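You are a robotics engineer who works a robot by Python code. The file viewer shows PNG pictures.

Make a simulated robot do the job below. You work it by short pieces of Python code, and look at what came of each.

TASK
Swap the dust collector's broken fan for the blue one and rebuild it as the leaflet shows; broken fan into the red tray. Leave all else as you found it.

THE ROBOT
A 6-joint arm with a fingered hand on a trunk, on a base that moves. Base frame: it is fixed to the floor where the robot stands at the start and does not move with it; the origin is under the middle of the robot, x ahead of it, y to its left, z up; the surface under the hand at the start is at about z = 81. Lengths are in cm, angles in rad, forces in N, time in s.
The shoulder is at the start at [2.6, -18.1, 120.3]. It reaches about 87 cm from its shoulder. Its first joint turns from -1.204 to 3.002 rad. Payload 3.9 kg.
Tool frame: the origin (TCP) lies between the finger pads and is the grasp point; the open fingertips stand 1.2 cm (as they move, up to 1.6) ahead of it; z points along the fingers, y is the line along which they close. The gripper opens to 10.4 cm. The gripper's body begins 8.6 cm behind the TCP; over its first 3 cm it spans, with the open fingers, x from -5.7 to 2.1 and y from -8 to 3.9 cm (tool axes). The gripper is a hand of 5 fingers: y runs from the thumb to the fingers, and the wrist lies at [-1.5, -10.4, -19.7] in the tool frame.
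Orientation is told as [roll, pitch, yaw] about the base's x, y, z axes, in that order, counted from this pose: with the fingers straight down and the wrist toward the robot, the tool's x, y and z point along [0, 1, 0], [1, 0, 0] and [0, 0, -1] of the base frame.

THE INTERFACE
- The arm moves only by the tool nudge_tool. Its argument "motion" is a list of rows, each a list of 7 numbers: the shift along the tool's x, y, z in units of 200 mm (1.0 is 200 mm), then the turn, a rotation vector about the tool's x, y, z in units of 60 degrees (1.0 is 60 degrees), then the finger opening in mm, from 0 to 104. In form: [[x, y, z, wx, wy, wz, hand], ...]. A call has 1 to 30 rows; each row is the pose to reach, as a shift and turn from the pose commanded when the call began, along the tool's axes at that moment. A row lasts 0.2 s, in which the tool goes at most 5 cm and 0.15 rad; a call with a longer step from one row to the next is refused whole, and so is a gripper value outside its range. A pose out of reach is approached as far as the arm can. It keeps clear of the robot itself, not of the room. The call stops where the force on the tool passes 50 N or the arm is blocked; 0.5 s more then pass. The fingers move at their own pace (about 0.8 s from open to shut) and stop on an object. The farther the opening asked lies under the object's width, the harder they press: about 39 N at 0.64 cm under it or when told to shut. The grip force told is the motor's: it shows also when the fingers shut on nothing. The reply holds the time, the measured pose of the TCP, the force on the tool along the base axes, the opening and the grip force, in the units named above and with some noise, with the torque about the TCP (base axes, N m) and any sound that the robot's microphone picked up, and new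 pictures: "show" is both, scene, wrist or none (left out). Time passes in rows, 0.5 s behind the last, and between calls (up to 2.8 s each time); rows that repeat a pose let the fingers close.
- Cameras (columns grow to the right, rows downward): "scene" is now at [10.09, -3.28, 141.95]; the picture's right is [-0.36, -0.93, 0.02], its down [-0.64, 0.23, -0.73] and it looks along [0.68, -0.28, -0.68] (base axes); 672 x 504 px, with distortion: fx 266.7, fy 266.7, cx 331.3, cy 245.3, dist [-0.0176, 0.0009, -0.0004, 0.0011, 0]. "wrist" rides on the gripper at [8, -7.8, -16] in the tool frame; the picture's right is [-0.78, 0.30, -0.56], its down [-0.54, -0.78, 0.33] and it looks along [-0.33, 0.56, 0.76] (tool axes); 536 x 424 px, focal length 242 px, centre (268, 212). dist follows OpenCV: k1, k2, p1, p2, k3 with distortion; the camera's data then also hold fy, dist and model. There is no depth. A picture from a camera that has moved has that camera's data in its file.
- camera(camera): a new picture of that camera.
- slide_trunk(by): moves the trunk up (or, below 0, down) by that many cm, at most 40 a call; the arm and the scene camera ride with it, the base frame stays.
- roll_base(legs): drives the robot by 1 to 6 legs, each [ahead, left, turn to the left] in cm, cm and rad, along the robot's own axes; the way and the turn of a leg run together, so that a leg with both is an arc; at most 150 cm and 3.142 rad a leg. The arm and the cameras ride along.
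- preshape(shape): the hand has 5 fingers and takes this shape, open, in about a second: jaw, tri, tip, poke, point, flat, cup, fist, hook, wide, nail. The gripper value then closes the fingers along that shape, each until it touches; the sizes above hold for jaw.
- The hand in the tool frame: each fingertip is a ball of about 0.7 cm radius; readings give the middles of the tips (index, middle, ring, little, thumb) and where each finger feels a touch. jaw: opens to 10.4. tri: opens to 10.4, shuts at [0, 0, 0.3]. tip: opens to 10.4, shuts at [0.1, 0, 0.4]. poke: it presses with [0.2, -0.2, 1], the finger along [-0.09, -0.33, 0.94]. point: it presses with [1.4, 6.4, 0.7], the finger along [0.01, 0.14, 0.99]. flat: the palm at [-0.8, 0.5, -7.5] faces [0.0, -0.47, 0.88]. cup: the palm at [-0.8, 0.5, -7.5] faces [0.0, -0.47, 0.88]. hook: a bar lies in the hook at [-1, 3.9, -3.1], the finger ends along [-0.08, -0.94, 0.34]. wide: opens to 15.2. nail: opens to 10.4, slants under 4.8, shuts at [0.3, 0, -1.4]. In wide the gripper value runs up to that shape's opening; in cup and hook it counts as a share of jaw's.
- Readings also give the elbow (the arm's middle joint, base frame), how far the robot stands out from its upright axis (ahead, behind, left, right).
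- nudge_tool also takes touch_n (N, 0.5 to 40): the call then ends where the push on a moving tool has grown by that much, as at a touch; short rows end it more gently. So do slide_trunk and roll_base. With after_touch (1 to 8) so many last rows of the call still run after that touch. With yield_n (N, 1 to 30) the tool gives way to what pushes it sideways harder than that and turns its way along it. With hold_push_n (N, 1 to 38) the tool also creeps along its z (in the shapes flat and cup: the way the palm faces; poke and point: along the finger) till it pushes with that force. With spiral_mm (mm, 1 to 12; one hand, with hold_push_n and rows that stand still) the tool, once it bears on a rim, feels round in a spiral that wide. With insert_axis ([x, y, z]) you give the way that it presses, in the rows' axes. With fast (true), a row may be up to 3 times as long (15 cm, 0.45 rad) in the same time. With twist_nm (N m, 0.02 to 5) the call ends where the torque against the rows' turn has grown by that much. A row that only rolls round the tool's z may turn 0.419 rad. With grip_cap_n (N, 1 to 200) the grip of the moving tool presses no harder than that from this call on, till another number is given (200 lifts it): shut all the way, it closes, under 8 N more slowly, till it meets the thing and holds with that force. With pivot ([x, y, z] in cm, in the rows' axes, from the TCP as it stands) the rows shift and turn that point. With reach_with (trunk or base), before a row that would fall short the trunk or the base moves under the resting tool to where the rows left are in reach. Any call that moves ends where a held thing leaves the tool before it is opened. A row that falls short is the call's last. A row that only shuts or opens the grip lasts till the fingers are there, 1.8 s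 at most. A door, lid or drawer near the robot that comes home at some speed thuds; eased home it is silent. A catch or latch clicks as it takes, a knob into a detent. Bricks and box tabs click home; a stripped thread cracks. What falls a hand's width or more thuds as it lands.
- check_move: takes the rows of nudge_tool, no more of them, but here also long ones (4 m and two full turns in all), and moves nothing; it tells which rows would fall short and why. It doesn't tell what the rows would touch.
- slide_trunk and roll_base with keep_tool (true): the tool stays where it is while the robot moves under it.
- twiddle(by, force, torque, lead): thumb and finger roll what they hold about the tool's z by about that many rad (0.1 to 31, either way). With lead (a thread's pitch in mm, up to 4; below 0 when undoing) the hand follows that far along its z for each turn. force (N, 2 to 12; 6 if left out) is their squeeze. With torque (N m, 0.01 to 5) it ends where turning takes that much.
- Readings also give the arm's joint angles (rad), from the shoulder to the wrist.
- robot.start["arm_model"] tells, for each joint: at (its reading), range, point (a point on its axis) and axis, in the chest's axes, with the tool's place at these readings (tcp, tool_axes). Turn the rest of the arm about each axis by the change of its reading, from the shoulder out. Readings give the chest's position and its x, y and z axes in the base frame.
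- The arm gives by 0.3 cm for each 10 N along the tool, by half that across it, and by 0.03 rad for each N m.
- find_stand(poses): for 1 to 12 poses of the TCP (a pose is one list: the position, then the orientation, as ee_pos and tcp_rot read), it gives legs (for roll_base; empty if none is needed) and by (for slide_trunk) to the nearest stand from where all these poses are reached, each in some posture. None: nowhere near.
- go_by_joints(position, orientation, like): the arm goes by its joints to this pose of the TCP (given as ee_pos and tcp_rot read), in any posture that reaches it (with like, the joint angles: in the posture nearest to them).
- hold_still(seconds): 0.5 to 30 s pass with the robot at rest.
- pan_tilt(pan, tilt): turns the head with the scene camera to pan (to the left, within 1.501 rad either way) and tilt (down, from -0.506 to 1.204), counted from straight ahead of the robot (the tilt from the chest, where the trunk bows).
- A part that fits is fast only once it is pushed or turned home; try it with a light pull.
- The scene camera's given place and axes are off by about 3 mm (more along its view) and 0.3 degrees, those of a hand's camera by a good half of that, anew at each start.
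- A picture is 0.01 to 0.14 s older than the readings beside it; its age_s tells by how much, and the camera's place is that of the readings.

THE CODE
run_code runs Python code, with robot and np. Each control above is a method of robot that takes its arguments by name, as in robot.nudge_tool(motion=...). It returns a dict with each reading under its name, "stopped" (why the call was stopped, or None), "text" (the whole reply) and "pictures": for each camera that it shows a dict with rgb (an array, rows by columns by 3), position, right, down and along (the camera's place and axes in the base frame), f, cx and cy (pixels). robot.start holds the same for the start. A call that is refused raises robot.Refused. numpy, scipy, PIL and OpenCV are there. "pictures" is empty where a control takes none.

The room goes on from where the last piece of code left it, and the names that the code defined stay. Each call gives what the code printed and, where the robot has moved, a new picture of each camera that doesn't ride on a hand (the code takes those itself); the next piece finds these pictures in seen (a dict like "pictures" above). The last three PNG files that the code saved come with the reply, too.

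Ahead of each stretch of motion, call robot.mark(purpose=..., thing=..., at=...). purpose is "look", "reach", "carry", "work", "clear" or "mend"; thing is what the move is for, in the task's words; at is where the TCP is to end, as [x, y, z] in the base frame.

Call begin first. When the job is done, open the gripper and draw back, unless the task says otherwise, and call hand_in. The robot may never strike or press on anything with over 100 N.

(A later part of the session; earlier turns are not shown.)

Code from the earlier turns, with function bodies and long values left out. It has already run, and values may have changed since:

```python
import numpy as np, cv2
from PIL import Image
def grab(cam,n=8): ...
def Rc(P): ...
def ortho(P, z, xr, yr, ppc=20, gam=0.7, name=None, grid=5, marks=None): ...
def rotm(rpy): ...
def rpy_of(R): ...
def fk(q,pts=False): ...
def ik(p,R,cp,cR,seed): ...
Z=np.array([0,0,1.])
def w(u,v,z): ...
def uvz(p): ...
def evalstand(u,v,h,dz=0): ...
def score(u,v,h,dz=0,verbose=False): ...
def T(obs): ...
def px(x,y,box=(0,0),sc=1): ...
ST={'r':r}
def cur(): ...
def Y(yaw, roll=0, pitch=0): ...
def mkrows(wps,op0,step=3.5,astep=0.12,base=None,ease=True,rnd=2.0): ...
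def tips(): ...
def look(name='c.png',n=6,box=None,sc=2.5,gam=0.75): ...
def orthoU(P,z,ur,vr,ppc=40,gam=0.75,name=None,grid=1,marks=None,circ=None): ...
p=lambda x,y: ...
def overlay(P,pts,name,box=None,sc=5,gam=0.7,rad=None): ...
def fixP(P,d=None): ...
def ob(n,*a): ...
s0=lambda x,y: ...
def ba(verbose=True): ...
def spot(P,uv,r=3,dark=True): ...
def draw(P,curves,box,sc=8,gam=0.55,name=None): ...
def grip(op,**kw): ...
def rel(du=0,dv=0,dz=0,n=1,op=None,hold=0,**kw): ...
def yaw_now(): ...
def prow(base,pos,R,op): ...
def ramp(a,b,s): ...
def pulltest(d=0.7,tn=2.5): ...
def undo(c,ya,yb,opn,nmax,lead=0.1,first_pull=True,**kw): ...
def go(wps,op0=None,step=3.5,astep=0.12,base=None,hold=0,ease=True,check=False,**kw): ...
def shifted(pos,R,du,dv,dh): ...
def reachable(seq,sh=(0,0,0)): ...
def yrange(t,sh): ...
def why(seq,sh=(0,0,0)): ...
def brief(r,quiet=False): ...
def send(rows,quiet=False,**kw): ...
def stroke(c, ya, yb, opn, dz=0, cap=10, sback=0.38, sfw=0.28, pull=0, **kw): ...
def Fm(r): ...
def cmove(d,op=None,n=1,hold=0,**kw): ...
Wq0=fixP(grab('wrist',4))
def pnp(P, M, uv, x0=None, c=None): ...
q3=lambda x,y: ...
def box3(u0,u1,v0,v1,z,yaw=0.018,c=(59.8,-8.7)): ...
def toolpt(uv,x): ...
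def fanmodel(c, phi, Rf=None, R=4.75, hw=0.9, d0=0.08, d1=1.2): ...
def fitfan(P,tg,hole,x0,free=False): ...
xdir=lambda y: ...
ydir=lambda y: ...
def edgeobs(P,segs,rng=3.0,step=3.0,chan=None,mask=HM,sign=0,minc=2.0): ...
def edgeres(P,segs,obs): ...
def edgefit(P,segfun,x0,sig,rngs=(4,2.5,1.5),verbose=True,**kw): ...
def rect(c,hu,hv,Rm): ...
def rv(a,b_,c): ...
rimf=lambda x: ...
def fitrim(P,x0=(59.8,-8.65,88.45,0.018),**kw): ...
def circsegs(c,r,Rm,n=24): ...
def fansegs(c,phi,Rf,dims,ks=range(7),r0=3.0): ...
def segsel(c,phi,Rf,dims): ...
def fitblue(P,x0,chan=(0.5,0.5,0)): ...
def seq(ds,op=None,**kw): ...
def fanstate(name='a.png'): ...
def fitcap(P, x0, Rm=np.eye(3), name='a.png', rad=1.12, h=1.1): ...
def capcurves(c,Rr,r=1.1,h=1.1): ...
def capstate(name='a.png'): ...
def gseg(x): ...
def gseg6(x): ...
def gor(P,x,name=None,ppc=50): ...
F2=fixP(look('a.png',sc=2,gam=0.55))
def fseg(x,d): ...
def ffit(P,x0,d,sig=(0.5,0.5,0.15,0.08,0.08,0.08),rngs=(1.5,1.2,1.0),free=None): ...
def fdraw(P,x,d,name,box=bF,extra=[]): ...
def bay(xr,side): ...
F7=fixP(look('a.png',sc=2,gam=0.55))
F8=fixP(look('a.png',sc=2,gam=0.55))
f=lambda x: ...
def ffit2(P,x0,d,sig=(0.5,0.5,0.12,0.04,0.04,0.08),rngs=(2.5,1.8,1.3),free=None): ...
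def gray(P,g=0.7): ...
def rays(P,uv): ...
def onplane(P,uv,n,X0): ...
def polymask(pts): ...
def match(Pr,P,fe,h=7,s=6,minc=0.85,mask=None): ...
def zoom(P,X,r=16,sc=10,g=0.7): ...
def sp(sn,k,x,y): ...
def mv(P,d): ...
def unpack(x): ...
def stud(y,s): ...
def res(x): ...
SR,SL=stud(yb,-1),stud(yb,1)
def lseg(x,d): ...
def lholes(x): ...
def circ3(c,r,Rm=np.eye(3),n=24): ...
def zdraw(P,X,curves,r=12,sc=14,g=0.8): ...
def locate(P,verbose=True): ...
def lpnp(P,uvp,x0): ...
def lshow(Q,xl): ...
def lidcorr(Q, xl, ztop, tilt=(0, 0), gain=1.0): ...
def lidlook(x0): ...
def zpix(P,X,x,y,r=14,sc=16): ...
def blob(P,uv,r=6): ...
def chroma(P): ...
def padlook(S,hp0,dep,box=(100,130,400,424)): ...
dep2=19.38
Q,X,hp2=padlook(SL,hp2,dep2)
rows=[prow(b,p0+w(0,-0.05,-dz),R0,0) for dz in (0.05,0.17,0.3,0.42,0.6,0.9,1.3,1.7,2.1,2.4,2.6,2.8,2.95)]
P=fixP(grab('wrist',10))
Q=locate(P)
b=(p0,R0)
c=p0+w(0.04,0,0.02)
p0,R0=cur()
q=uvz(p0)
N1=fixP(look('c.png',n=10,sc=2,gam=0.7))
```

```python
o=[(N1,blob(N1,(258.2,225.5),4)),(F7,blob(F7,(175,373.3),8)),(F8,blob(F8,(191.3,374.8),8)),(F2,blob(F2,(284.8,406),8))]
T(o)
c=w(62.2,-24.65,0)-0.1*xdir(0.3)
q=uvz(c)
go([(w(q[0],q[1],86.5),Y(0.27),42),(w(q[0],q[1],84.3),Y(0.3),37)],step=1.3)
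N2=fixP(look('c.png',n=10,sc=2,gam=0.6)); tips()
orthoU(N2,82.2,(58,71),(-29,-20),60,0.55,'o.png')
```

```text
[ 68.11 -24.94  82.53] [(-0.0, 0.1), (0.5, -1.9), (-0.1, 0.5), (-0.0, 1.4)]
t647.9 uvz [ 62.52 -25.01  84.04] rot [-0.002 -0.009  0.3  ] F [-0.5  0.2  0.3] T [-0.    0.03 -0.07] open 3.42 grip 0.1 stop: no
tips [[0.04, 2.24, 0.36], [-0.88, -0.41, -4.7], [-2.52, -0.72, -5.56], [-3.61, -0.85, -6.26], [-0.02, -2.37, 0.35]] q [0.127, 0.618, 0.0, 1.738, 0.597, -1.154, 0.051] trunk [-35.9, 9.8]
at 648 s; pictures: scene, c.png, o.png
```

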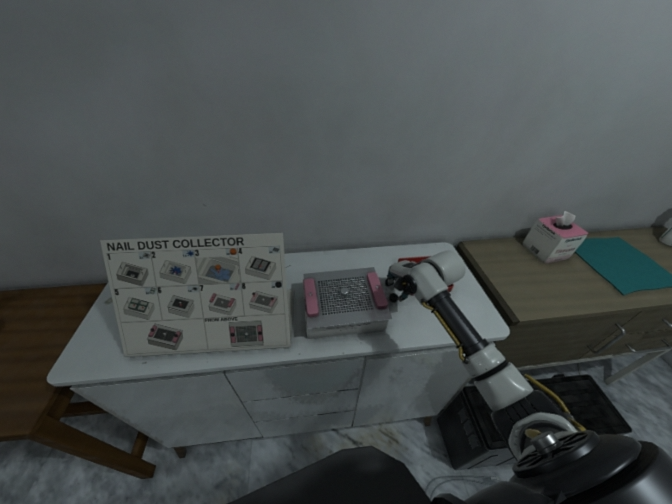

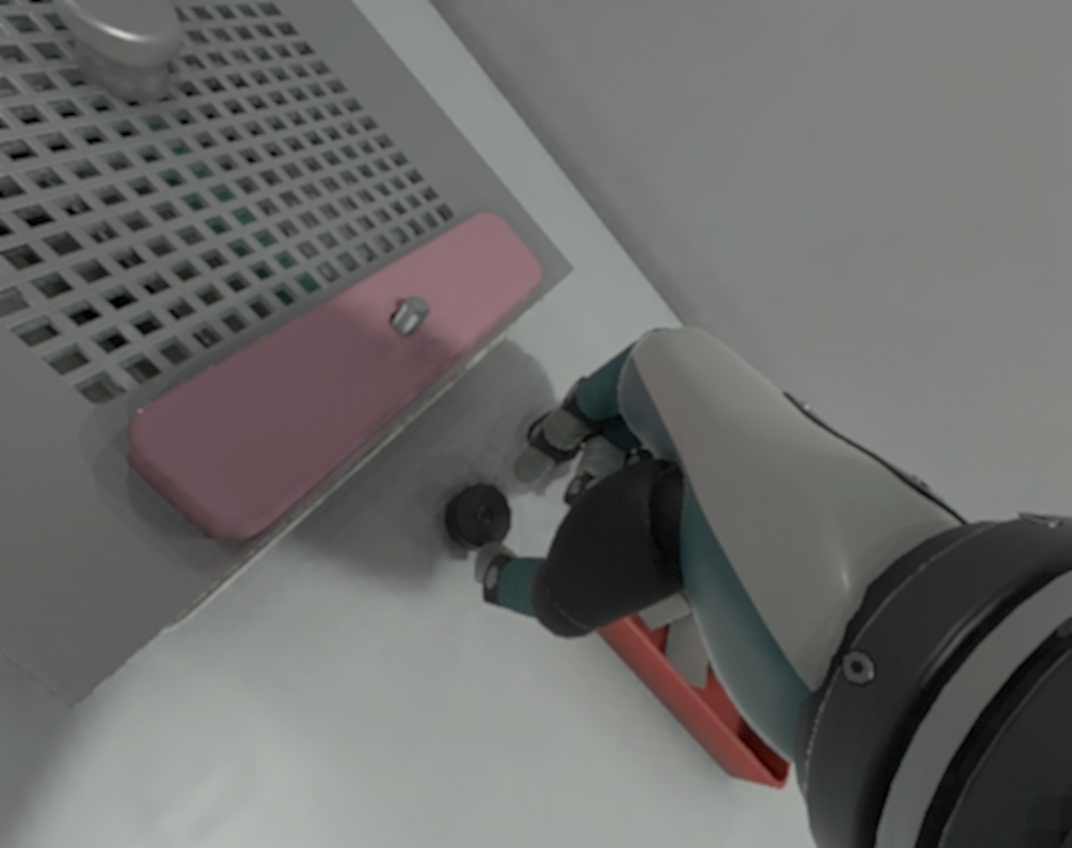

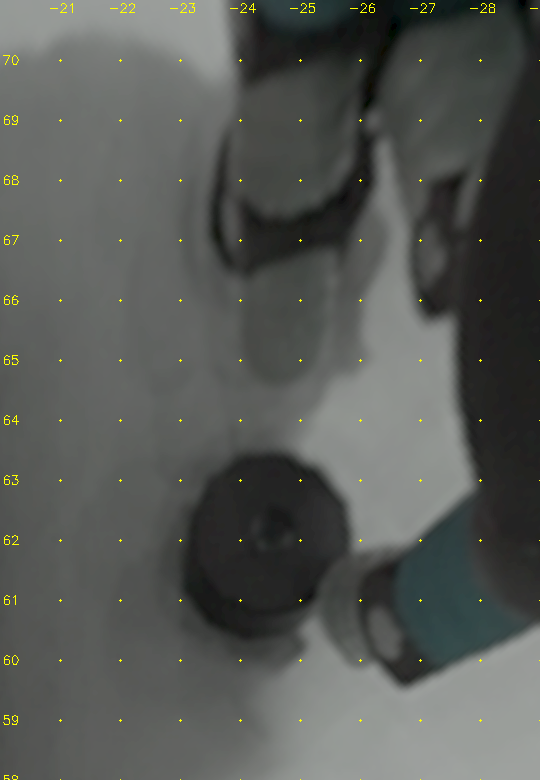

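```python
p0,R0=cur(); b=(p0,R0); d=w(-0.37,0.47,0)
rows=[prow(b,p0+d*t-Z*dz,R0,37) for t,dz in ((0.6,0.15),(1,0.4),(1,0.9),(1,1.4),(1,1.72),(1,1.72))]
send(rows,touch_n=3)
N3=fixP(look('c.png',n=10,sc=2,gam=0.6)); tips()
orthoU(N3,82.2,(58,67),(-28,-21),90,0.5,'o.png',marks=[uvz(cur()[0])[:2]])
```

```text
t649.6 uvz [ 62.01 -24.57  82.4 ] rot [-0.002 -0.009  0.298] F [0.2 0.1 0.3] T [0. 0. 0.] open 3.81 grip 0.1 stop: no
tips [[0.02, 2.59, 0.35], [-0.88, -0.41, -4.7], [-2.47, -0.63, -5.48], [-3.54, -0.8, -6.22], [-0.02, -2.7, 0.28]] q [0.112, 0.583, 0.0, 1.719, 0.567, -1.126, 0.035] trunk [-35.9, 9.8]
at 650 s; pictures: scene, c.png, o.png
```

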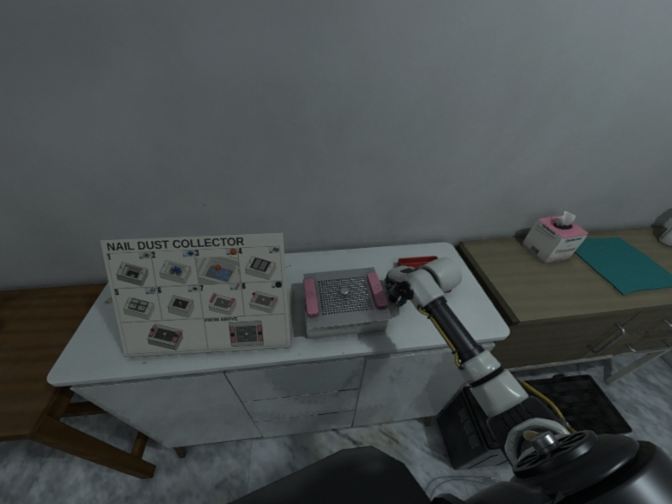

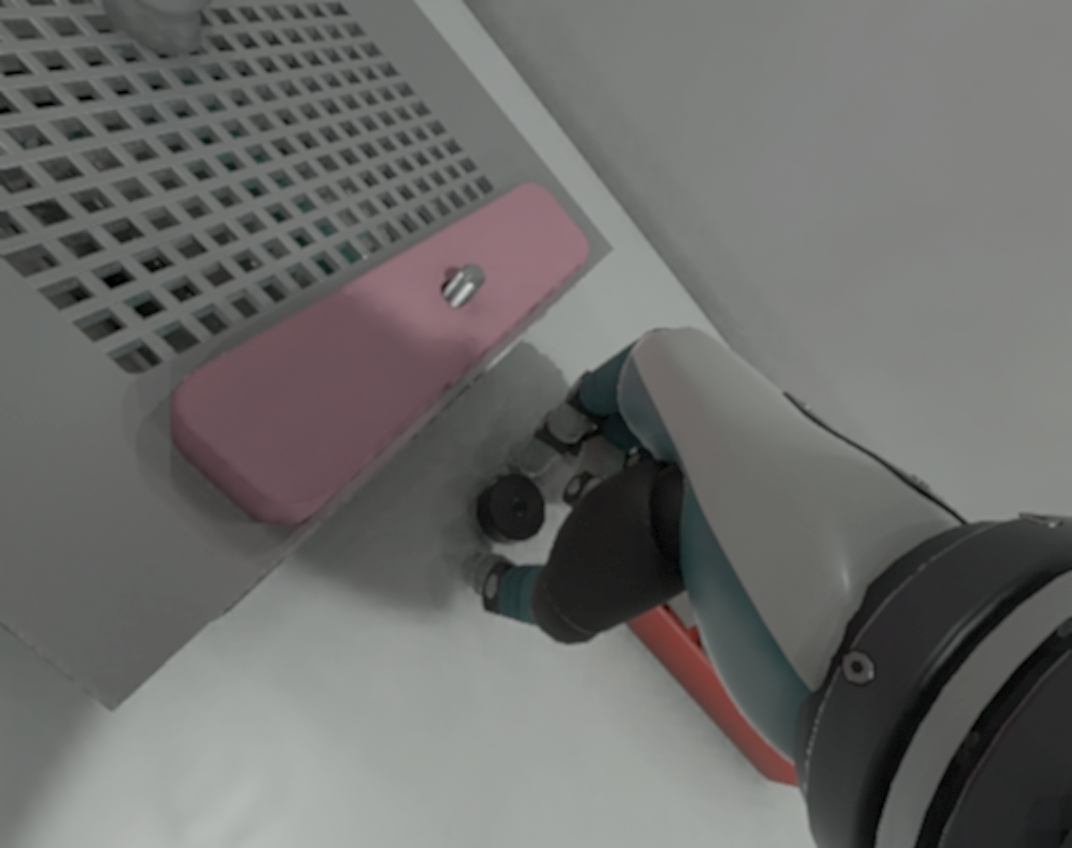

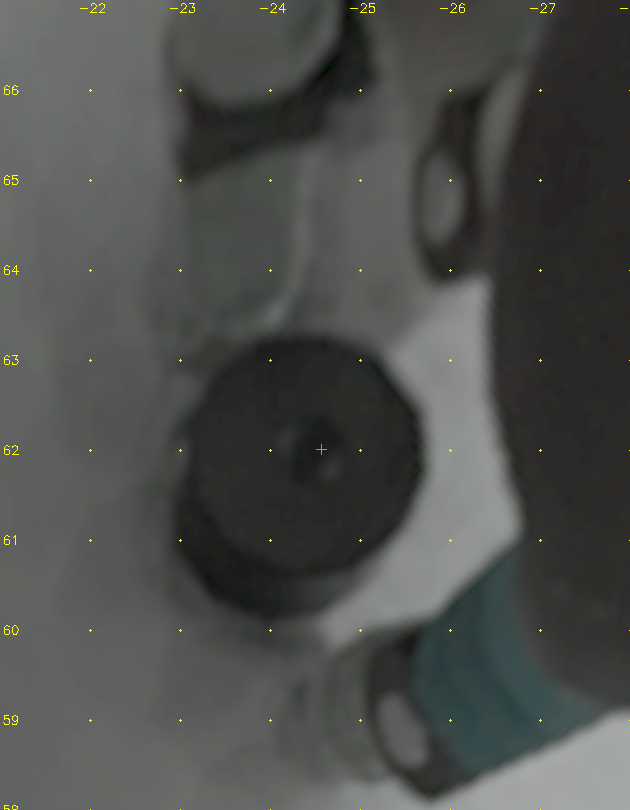

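```python
p0,R0=cur(); b=(p0,R0); c=p0+0.11*xdir(0.3)-Z*0.1
send([prow(b,c,R0,37),prow(b,c,R0,0),prow(b,c,R0,0)],grip_cap_n=10); tips()
N4=fixP(look('c.png',n=12,sc=2,gam=0.6))
orthoU(N4,82.2,(58,67),(-28,-21),90,0.5,'o.png',marks=[uvz(cur()[0])[:2]])
```

```text
t651.1 uvz [ 61.89 -24.2   82.39] rot [-0.002 -0.009  0.298] Fm [-0.1 -0.3 -0. ] T [-0.01  0.02 -0.01] open 2.57 grip 10.3 stop: no
   | touch: [[0.11, 1.41, 0.34], -, -, -, [-0.12, -1.29, 0.26]]
tips [[-0.01, 1.8, 0.26], [-0.85, -0.43, -5.17], [-2.44, -0.69, -6.01], [-3.59, -0.71, -6.52], [0.01, -1.92, 0.17]] q [0.113, 0.579, 0.0, 1.721, 0.564, -1.127, 0.035] trunk [-35.9, 9.8]
at 651 s; pictures: scene, c.png, o.png
```

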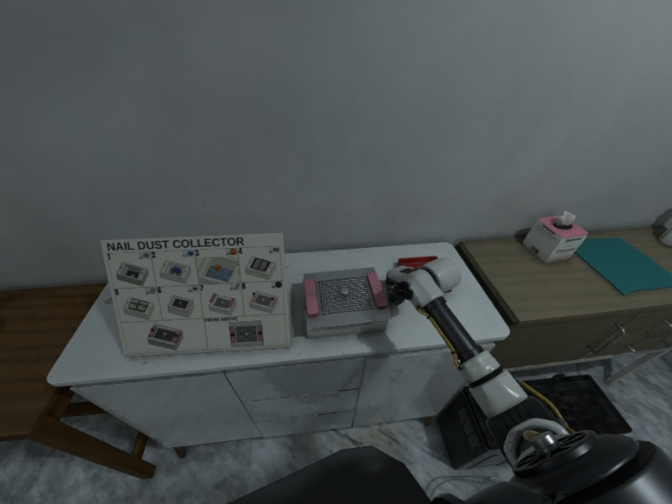

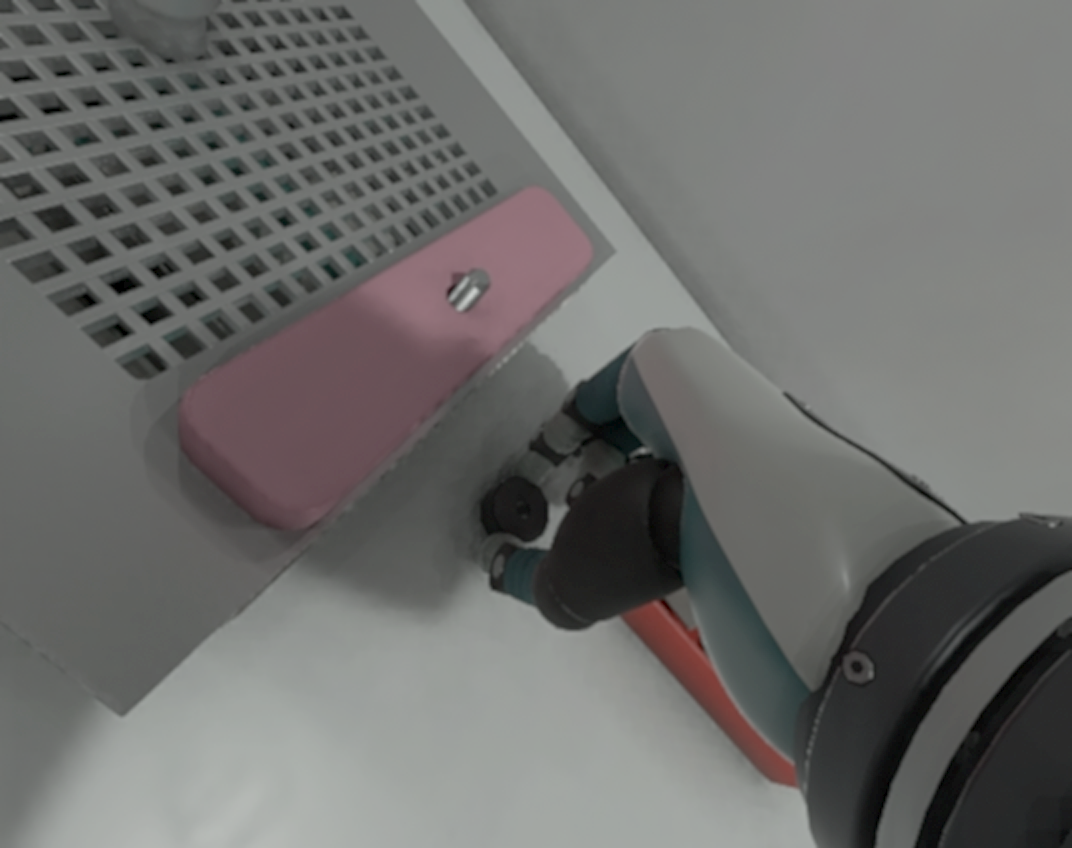

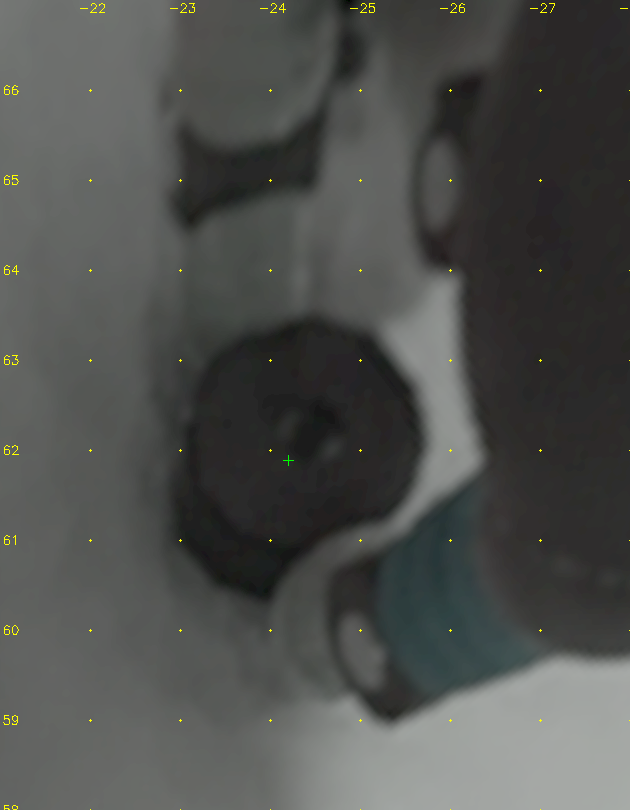

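```python
# camera in the tool frame, from many pictures and their readings
r=robot.camera(camera='wrist'); print(r.keys())
Ps=[fixP(robot.camera(camera='wrist')['pictures']['wrist']) for i in range(6)]
p0,R0=cur()
for P_ in Ps[:4]: print(np.round(R0.T@(np.array(P_['position'])-p0),3), np.round(uvz(P_['position']),3))
def nutfit(P,c0,z,r0=1.3):
    cp=np.array(P['position'])
    def sf(x):
        c=w(x[0],x[1],z); dirc=np.arctan2(*(uvz(cp-c)[[1,0]])); out=[]
        for a in np.linspace(dirc+np.pi/2+0.1,dirc+3*np.pi/2-0.1,9)[:-1]:
            a2=a+(np.pi-0.2)/8; out.append((c+w(np.cos(a),np.sin(a),0)*x[2],c+w(np.cos(a2),np.sin(a2),0)*x[2]))
        return out
    return edgefit(P,sf,(c0[0],c0[1],r0),[0.5,0.5,0.03],rngs=(3,2,1.5),mask=None,step=1.5)
for P_,c0 in ((N1,(62.2,-24.65)),(N2,(62.15,-24.52)),(N3,(61.97,-24.41)),(N4,(62.17,-24.42))):
    print(np.round(nutfit(P_,c0,82.2),3))
a,b_=zoom(N4,w(62.17,-24.42,82.2),26,14,0.45); print(b_); Image.fromarray(a).save('a.png')
```

```text
dict_keys(['stopped', 'text', 'taken', 'pictures'])
[  7.52   -7.77  -15.877] [ 52.108 -19.304  98.181]
[  7.52   -7.77  -15.877] [ 52.108 -19.304  98.181]
[  7.52   -7.77  -15.877] [ 52.108 -19.304  98.181]
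[  7.52   -7.77  -15.877] [ 52.108 -19.304  98.181]
n 22 med 0.07 [ 62.151 -24.575   1.356]
n 24 med 0.13 [ 62.143 -24.517   1.356]
n 25 med 0.11 [ 61.979 -24.411   1.359]
n 26 med 0.09 [ 62.15  -24.386   1.369]
(np.int64(235), np.int64(228), np.int64(287), np.int64(280))
at 651 s; pictures: a.png
```

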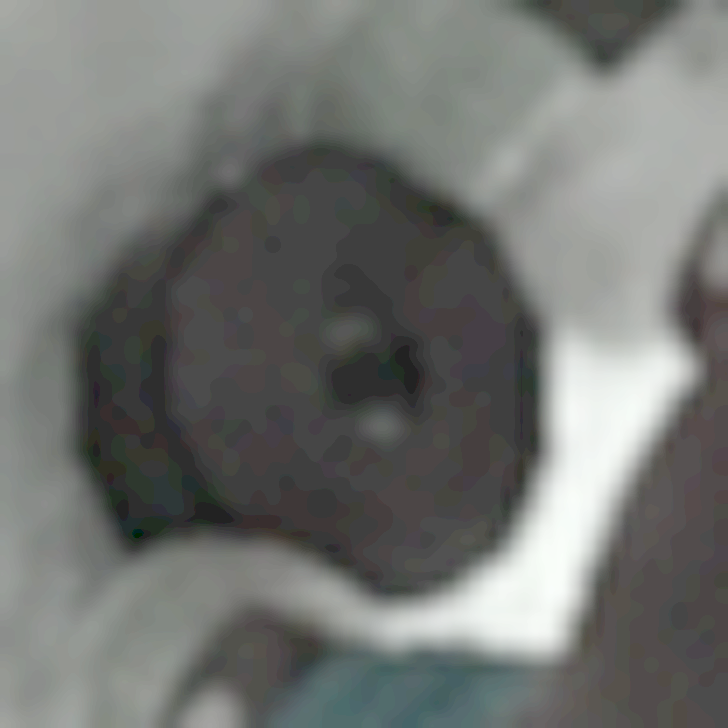

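```python
def nutcam_from(P,c0,z=82.2,rref=1.359):
    x=nutfit(P,c0,z); cp=np.array(P['position']); d=(w(x[0],x[1],z)-cp)*rref/x[2]; return Rc(P)@d
NC=nutcam_from(N4,(62.15,-24.39)); print(NC)
raw=N4['raw']; Rt=cur()[1]
cam_t=np.array([8,-7.8,-16])+Rt.T@(np.array(N4['position'])-np.array(raw['position'])); print('cam in tool',cam_t,'nut in tool',cam_t+Rt.T@(Rc(N4).T@NC))
robot.mark(purpose='carry',thing='thumb nut',at=list(w(59.98,-17.73,91.7)))
p0,R0=cur(); q=uvz(p0); ST['op']=0
go([(w(q[0],q[1],86),Y(0.3),0),(w(61.8,-24.3,91.5),Y(0.7),0),(w(61,-21.5,93.5),Y(1.2),0),(w(60.0,-18,93.4),Y(1.55),0),(w(59.98,-17.73,92.65),Y(1.6),0)],step=2.5,astep=0.14,hold=1)
def nutlook(S,NC):
    P=fixP(grab('wrist',12)); Q=locate(P); X=np.array(Q['position'])+Rc(Q).T@NC; x=uvz(X)
    y=nutfit(Q,x[:2],x[2],1.359); print('r',round(y[2],3),'pred-S',np.round(uvz(X-S),2),'fit-S',np.round(y[:2]-uvz(S)[:2],2))
    Image.fromarray(zdraw(Q,X,[circ3(X,1.36),circ3(X-Z*1.05,1.36),circ3(S,0.2),circ3(S-Z*0.9,0.25)],36,12,0.5)).save('a.png')
    Image.fromarray(zoom(Q,X,36,12,0.45)[0]).save('b.png')
    return Q,X,y
Q,X,y=nutlook(SR,NC)
```

```text
n 26 med 0.09 [-0.617  3.323 19.115]
cam in tool [  7.713  -7.933 -16.102] nut in tool [-0.008 -0.026 -0.144]
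t654.1 uvz [ 60.11 -17.96  92.75] rot [ 0.005 -0.003  1.603] F [-0.6  0.6 -0.4] T [-0.03 -0.01  0.  ] open 2.39 grip 4.8 stop: no
   | touch: [[0.04, 1.41, 0.4], -, -, -, [-0.07, -1.31, 0.34]]
loc n [52  2 30] d [-0.039 -0.058 -0.141] [ 0.003  0.002 -0.003] med 0.07 sd [0.033 0.033 0.018]
n 25 med 0.09 r 1.353 pred-S [ 0.04 -0.2   2.  ] fit-S [ 0.04 -0.26]
at 654 s; pictures: scene, a.png, b.png
```

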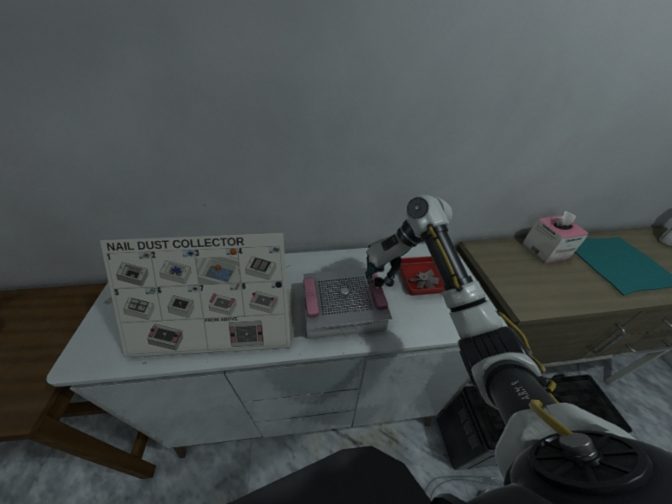

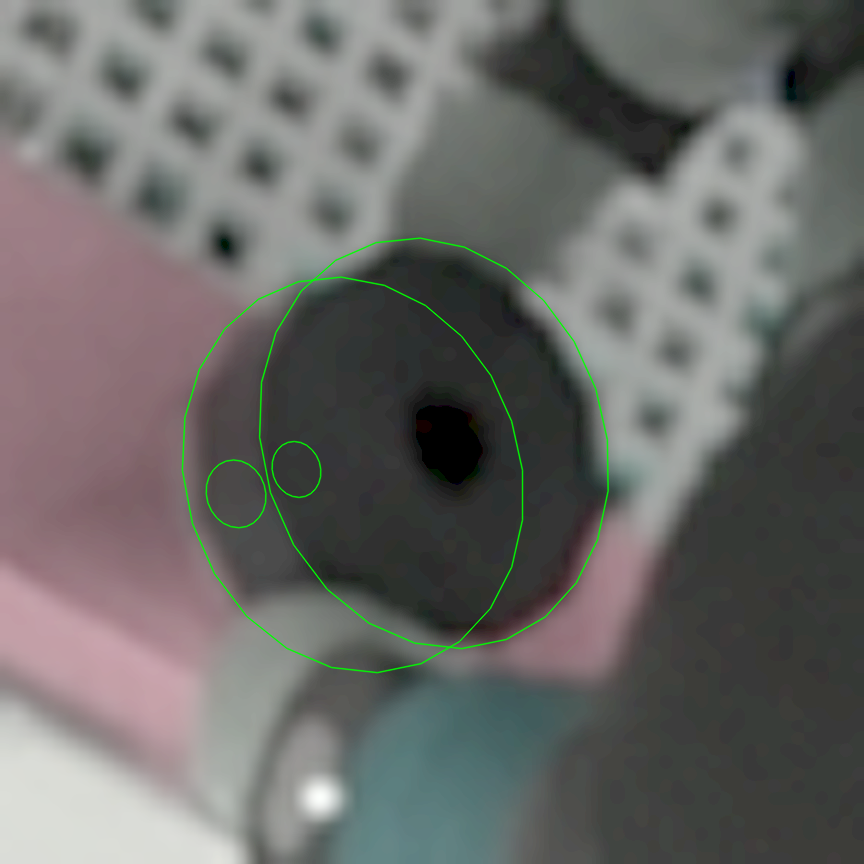

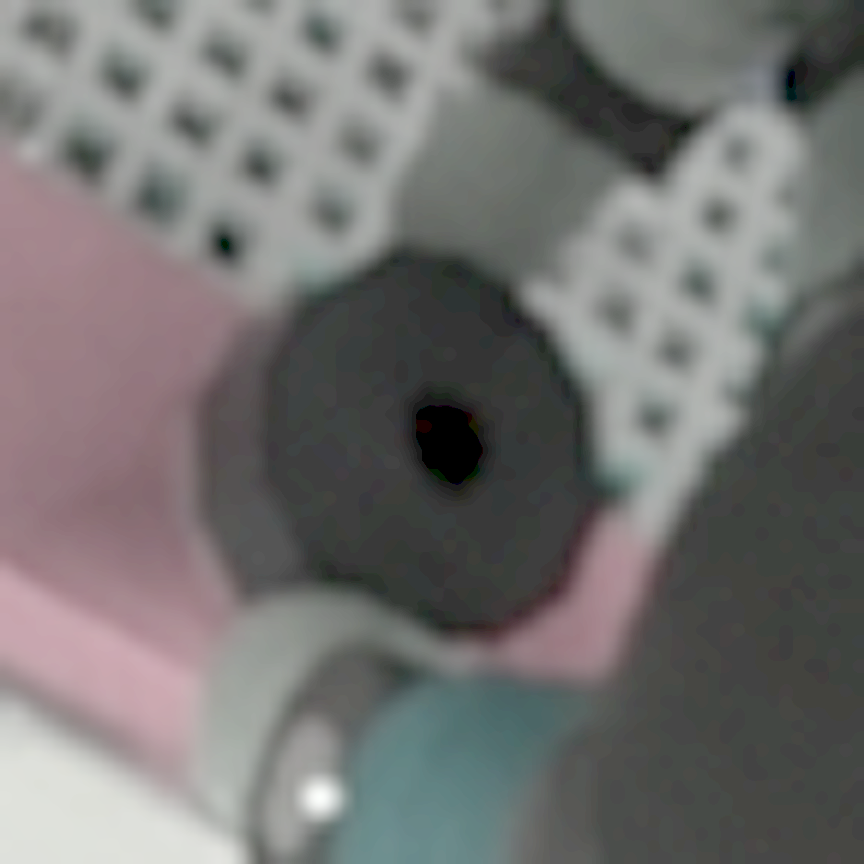

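```python
NC=Rc(Q)@(w(y[0],y[1],uvz(X)[2])-np.array(Q['position']))
p0,R0=cur(); b=(p0,R0); d=w(-0.06,0.22,0)
send([prow(b,p0+d*t-Z*dz,R0,0) for t,dz in ((0.6,0.3),(1,0.6),(1,0.72),(1,0.72))],touch_n=2); ST['c8']=(p0+d-Z*0.72,R0)
Q,X,y=nutlook(SR,NC)
```

```text
t655.3 uvz [ 60.06 -17.68  91.88] rot [ 0.004 -0.004  1.6  ] F [-0.5 -1.9 -0.5] T [ 0.   -0.01 -0.01] open 2.36 grip 4.2 stop: no
   | touch: [[0.1, 1.38, 0.43], -, -, -, [0.03, -1.38, 0.29]]
loc n [46  2 30] d [-0.065  0.024 -0.012] [ 0.001  0.003 -0.001] med 0.06 sd [0.033 0.034 0.017]
n 26 med 0.18 r 1.357 pred-S [ 0.03 -0.04  1.18] fit-S [-0.08 -0.09]
at 655 s; pictures: scene, a.png, b.png
```

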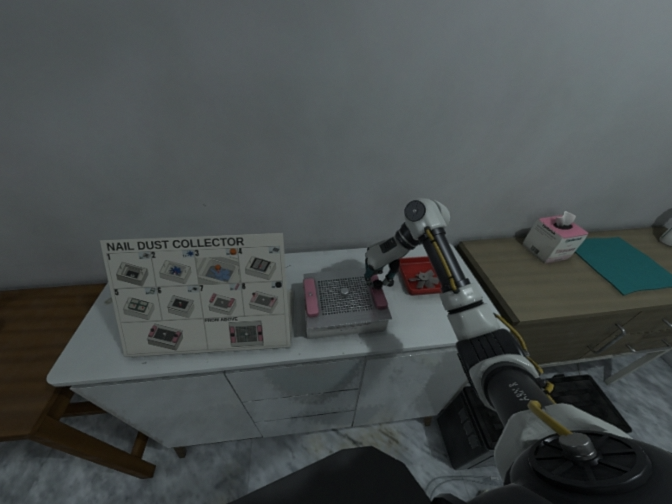

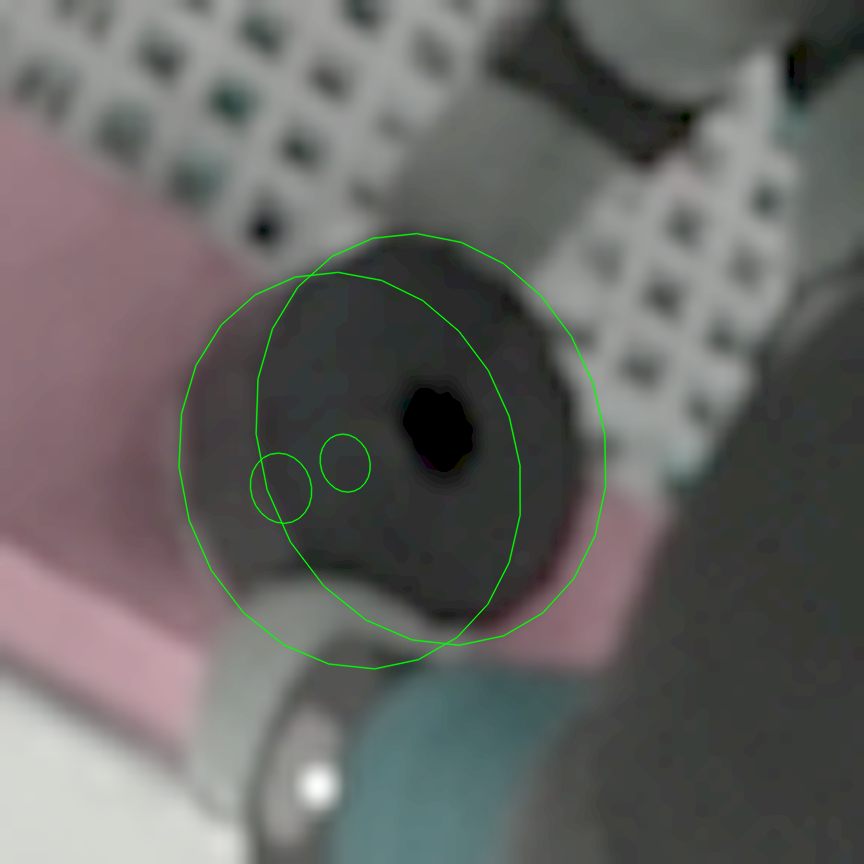

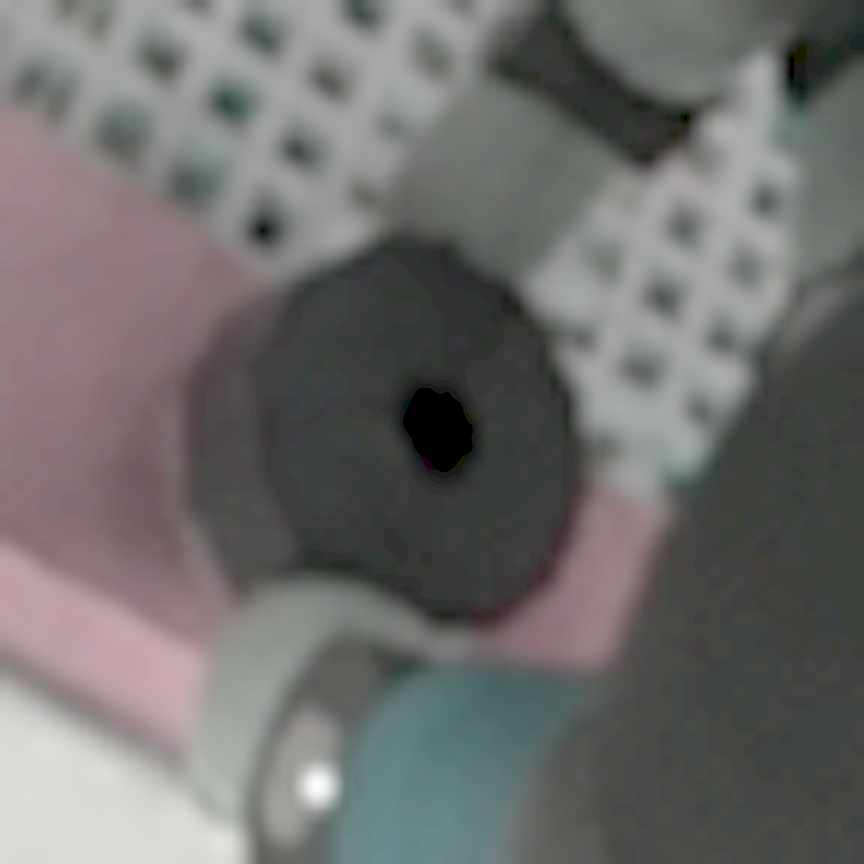

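```python
b=ST['c8']; p0,R0=b
rows=[prow(b,p0+w(0.02,0.02,-dz),R0,0) for dz in (0.08,0.16,0.24,0.32,0.4,0.48,0.56,0.64,0.72,0.8)]
send(rows,touch_n=1.8)
Q,X,y=nutlook(SR,NC)
```

```text
t656.4 uvz [ 60.1  -17.73  91.83] rot [ 0.004 -0.004  1.6  ] F [-0.8 -1.7 -0.6] T [-0.01  0.01  0.  ] open 2.37 grip 6.4 stop: stopped in row 3: the force on the tool changed by as much a
   | touch: [[0.18, 1.29, 0.39], -, -, -, [0.03, -1.37, 0.31]]
loc n [46  2 30] d [-0.055 -0.044 -0.077] [ 0.003  0.003 -0.001] med 0.06 sd [0.035 0.036 0.018]
n 27 med 0.17 r 1.349 pred-S [ 0.08 -0.04  1.06] fit-S [-0.08 -0.13]
at 656 s; pictures: scene, a.png, b.png
```

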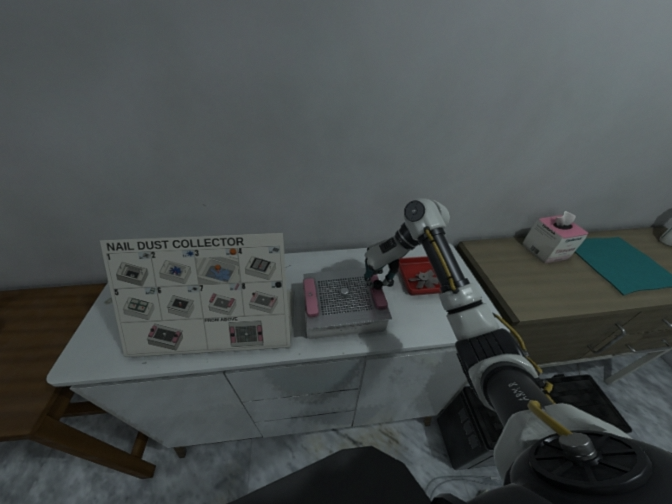

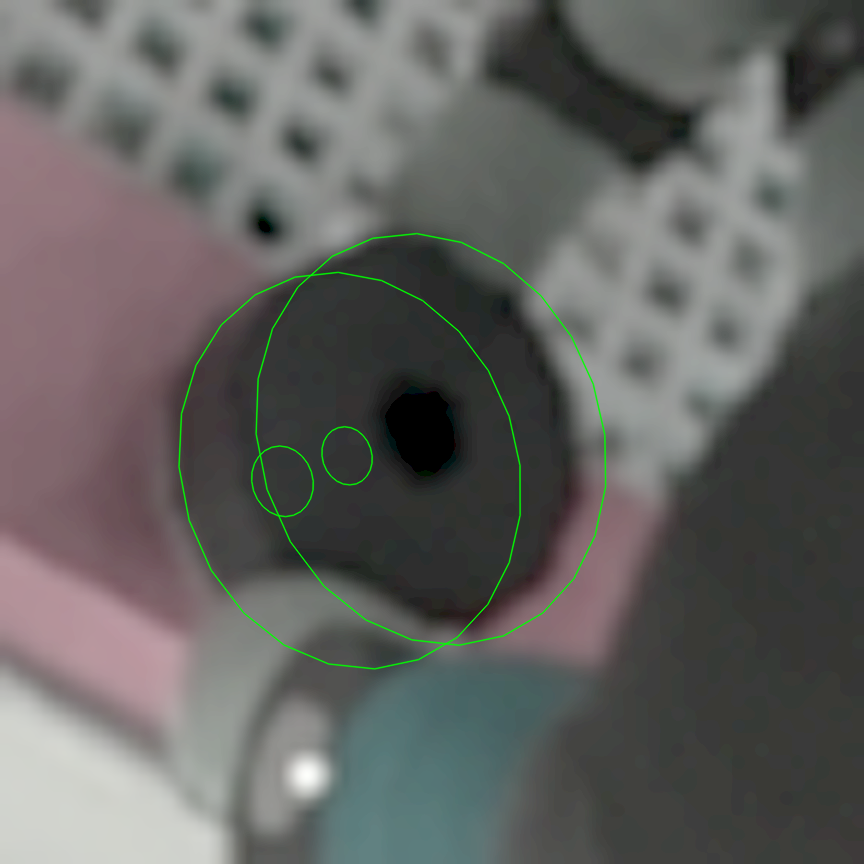

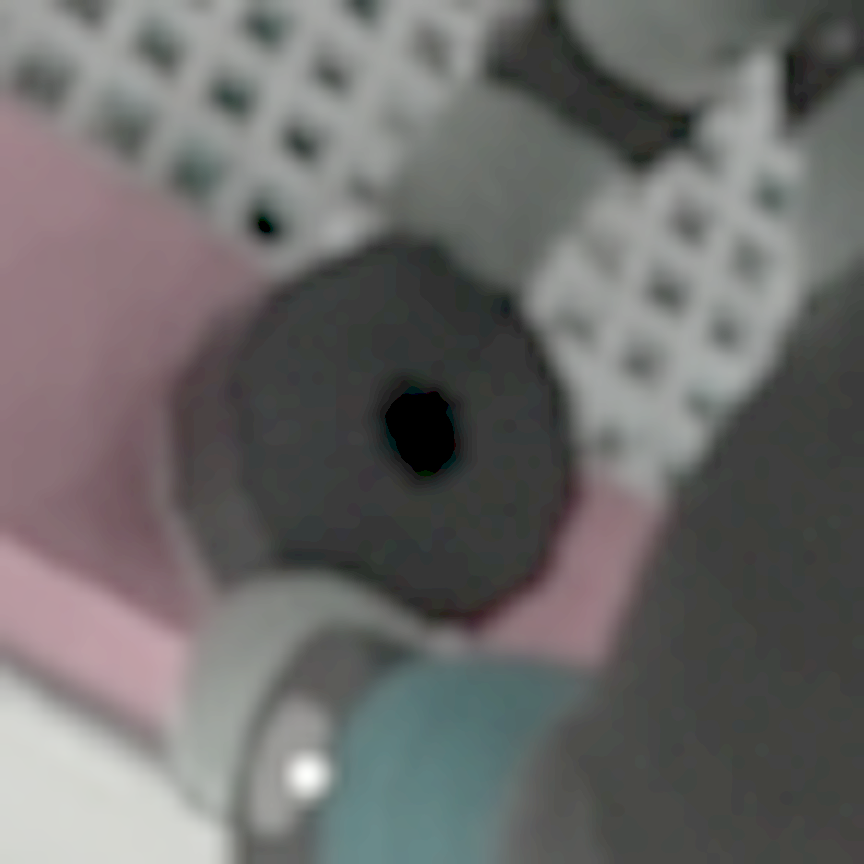

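```python
robot.mark(purpose='work',thing='thumb nut',at=list(w(59.98,-17.8,91.3)))
p0,R0=cur(); b=(p0,R0)
row=prow(b,p0+w(-0.08,-0.1,0),R0,0)
r=robot.nudge_tool(motion=[row]*6,hold_push_n=2); brief(r); tips()
Q,X,y=nutlook(SR,NC)
```

```text
t657.8 uvz [ 60.06 -17.63  91.77] rot [ 0.005 -0.004  1.607] Fm [ 0.  -2.2  2.2] T [-0.02  0.02  0.03] open 2.34 grip 9.9 stop: no
   | touch: [[0.1, 1.29, 0.32], -, -, -, [-0.05, -1.46, 0.22]]
tips [[0.0, 1.67, 0.37], [-0.94, -0.24, -5.93], [-2.47, -0.39, -6.52], [-3.66, -0.63, -7.0], [0.05, -1.94, 0.38]] q [0.534, 0.585, 0.0, 1.555, 1.241, -1.848, -1.108] trunk [-35.9, 9.8]
loc n [48  2 30] d [-0.014  0.019  0.023] [ 0.003  0.002 -0.002] med 0.06 sd [0.031 0.032 0.017]
n 25 med 0.1 r 1.342 pred-S [ 0.01 -0.04  1.  ] fit-S [-0.03 -0.08]
at 658 s; pictures: scene, a.png, b.png
```

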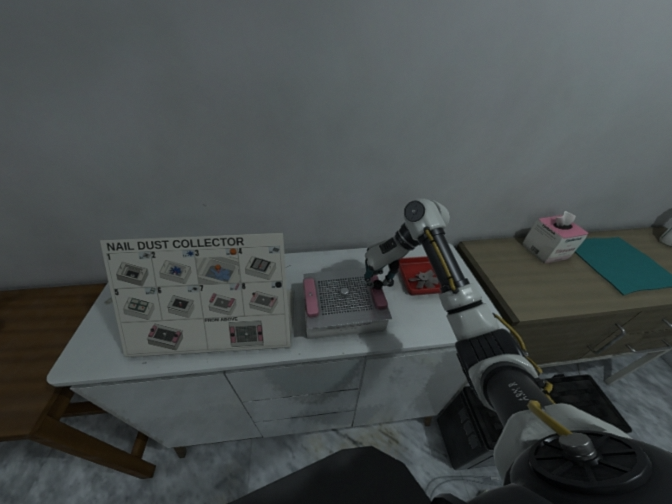

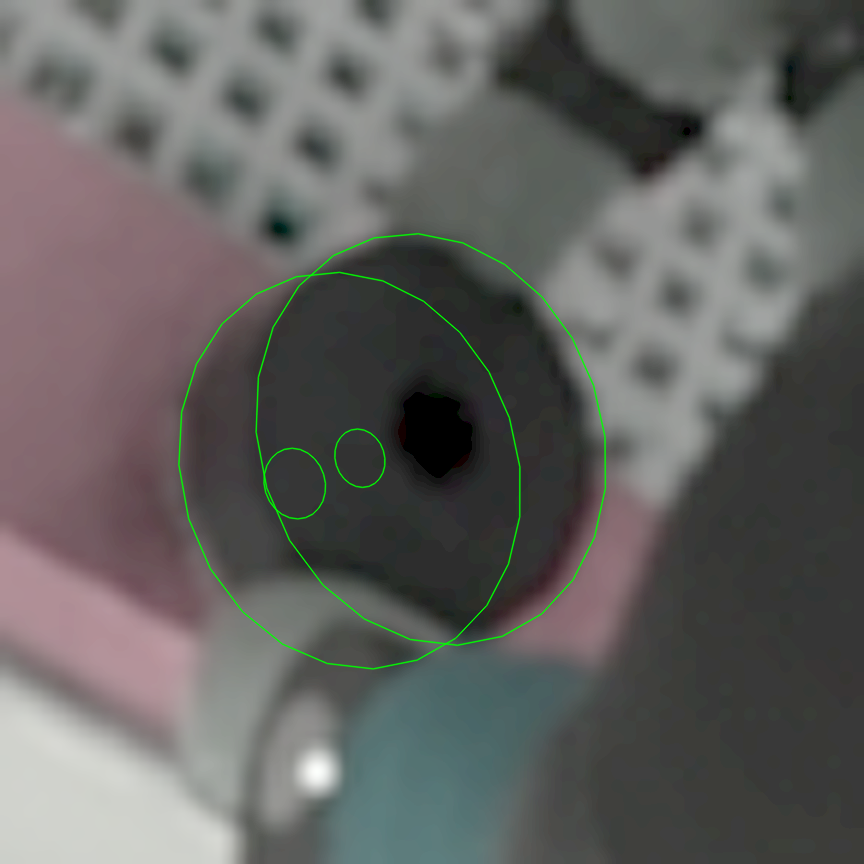

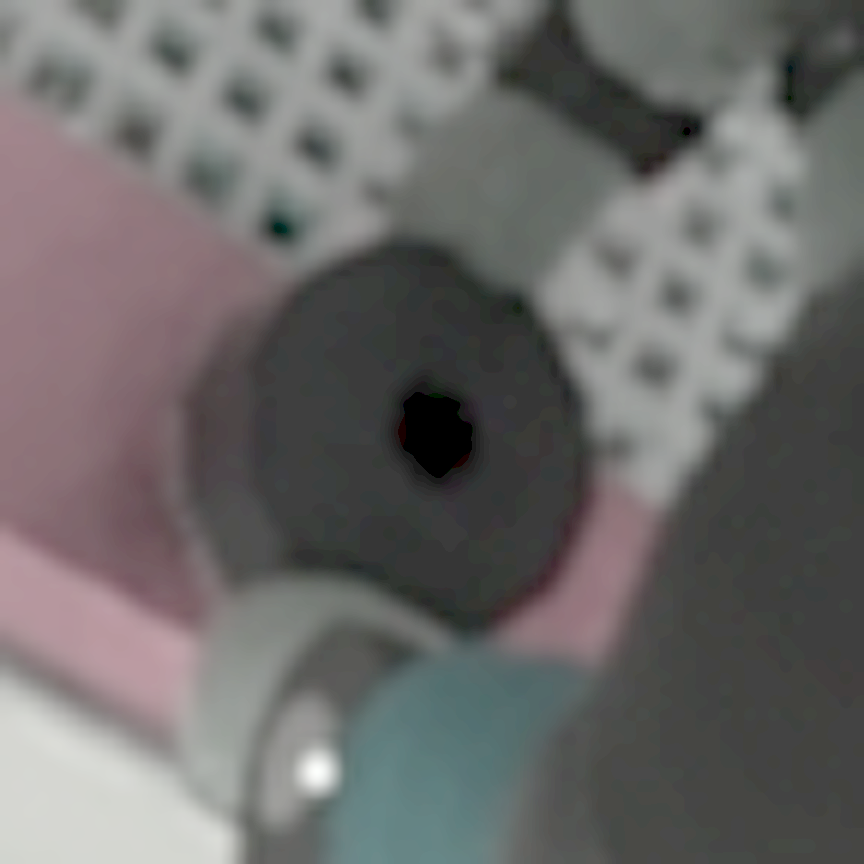

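```python
p0,R0=cur(); b=(p0,R0); y0=yaw_now()
c=p0+w(0,-0.13,0)
rows=[prow(b,c,R0,0)]+[prow(b,c,Y(y),0) for y in ramp(y0,-0.9,0.16)]
rows+=[rows[-1]]*2
r=send(rows,hold_push_n=2,twist_nm=0.12); tips()
P=fixP(grab('wrist',8)); X=np.array(P['position'])+Rc(P).T@NC
Image.fromarray(zoom(P,X,50,9,0.45)[0]).save('b.png'); print(np.round(uvz(X),2))
```

```text
t662.0 uvz [ 60.06 -17.86  91.75] rot [-0.002 -0.002 -0.9  ] Fm [0.1 2.1 2.3] T [ 0.03 -0.01  0.05] open 2.19 grip 9.7 stop: no
   | touch: [[0.11, 1.36, 0.43], -, -, -, [-0.07, -1.47, 0.36]]
tips [[0.19, 1.83, 0.42], [-0.94, -0.24, -5.93], [-2.47, -0.39, -6.52], [-3.66, -0.63, -7.0], [0.05, -1.94, 0.38]] q [0.396, 0.021, 0.0, 1.735, -0.578, -1.768, 0.932] trunk [-35.9, 9.8]
[ 59.85 -17.77  91.75]
at 662 s; pictures: scene, b.png
```

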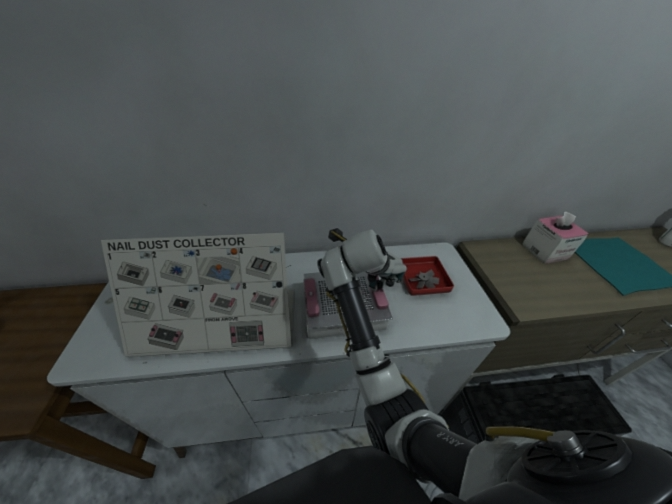

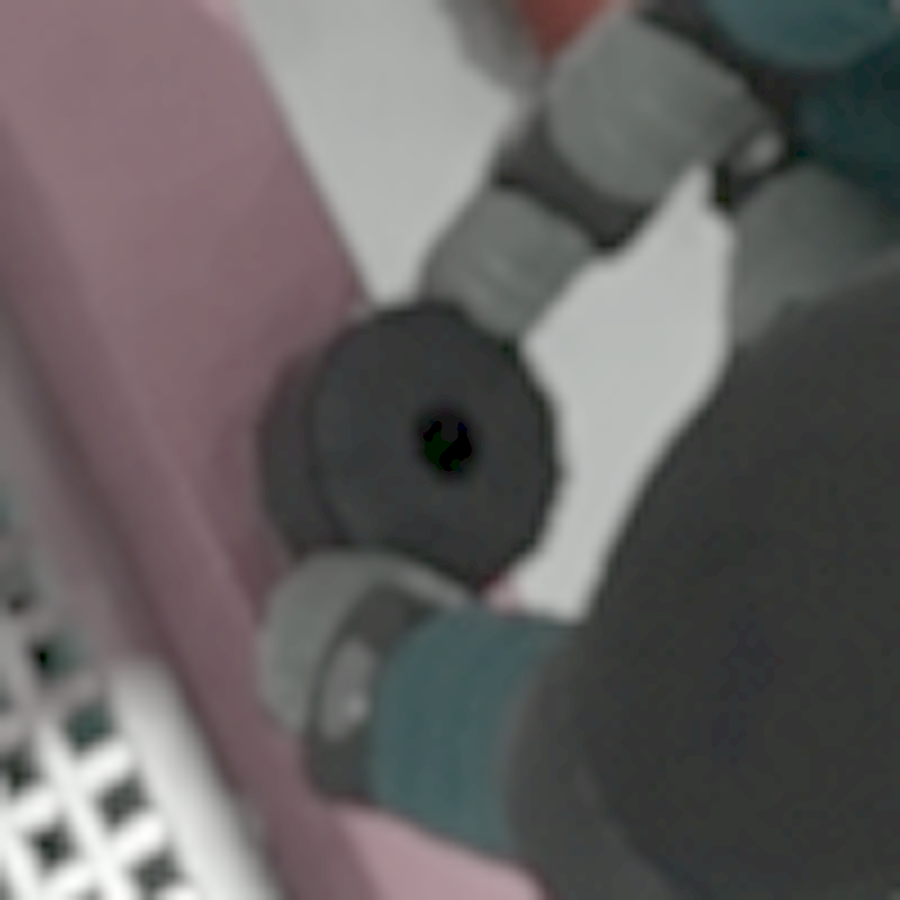

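```python
p0,R0=cur(); ST['cmd']=(p0,yaw_now()); c=p0+w(0,0.07,-0.03); turned=2.5
for i in range(4):
    r=stroke(c,1.6,-0.95,34,dz=-0.04,cap=10,twist_nm=0.12); c=c-Z*0.04
    if r['stopped']: break
    turned+=2.55
print(turned)
P=fixP(grab('wrist',8)); X=np.array(P['position'])+Rc(P).T@NC
Image.fromarray(zoom(P,X,50,9,0.45)[0]).save('b.png'); print(np.round(uvz(X),2)); tips()
```

```text
t668.2 uvz [ 59.91 -17.63  91.52] rot [ 0.003 -0.007 -0.949] F [2.7 0.4 0.1] T [ 0.02 -0.02  0.02] open 2.08 grip 9.7 stop: no
t674.1 uvz [ 60.05 -17.77  91.45] rot [-0.001 -0.004 -0.953] F [-0.  -1.2 -0.7] T [0.   0.02 0.02] open 2.01 grip 10.0 stop: no
t680.5 uvz [ 60.01 -17.76  91.57] rot [ 0.006 -0.004 -0.951] F [-0.7  1.  -0.8] T [-0.01 -0.05  0.05] open 2.47 grip 10.4 stop: no
t686.7 uvz [ 60.16 -17.73  91.52] rot [ 0.003 -0.003 -0.95 ] F [ 4.6  4.  -0.3] T [-0.02 -0.03  0.02] open 2.4 grip 10.4 stop: no
12.7
[ 60.12 -17.56  91.5 ]
tips [[0.11, 1.89, 0.42], [-0.78, -0.19, -5.97], [-2.45, -0.41, -6.65], [-3.74, -0.55, -7.06], [0.14, -1.84, 0.25]] q [0.4, 0.01, 0.0, 1.717, -0.602, -1.775, 0.977] trunk [-35.9, 9.8]
at 687 s; pictures: scene, b.png
```

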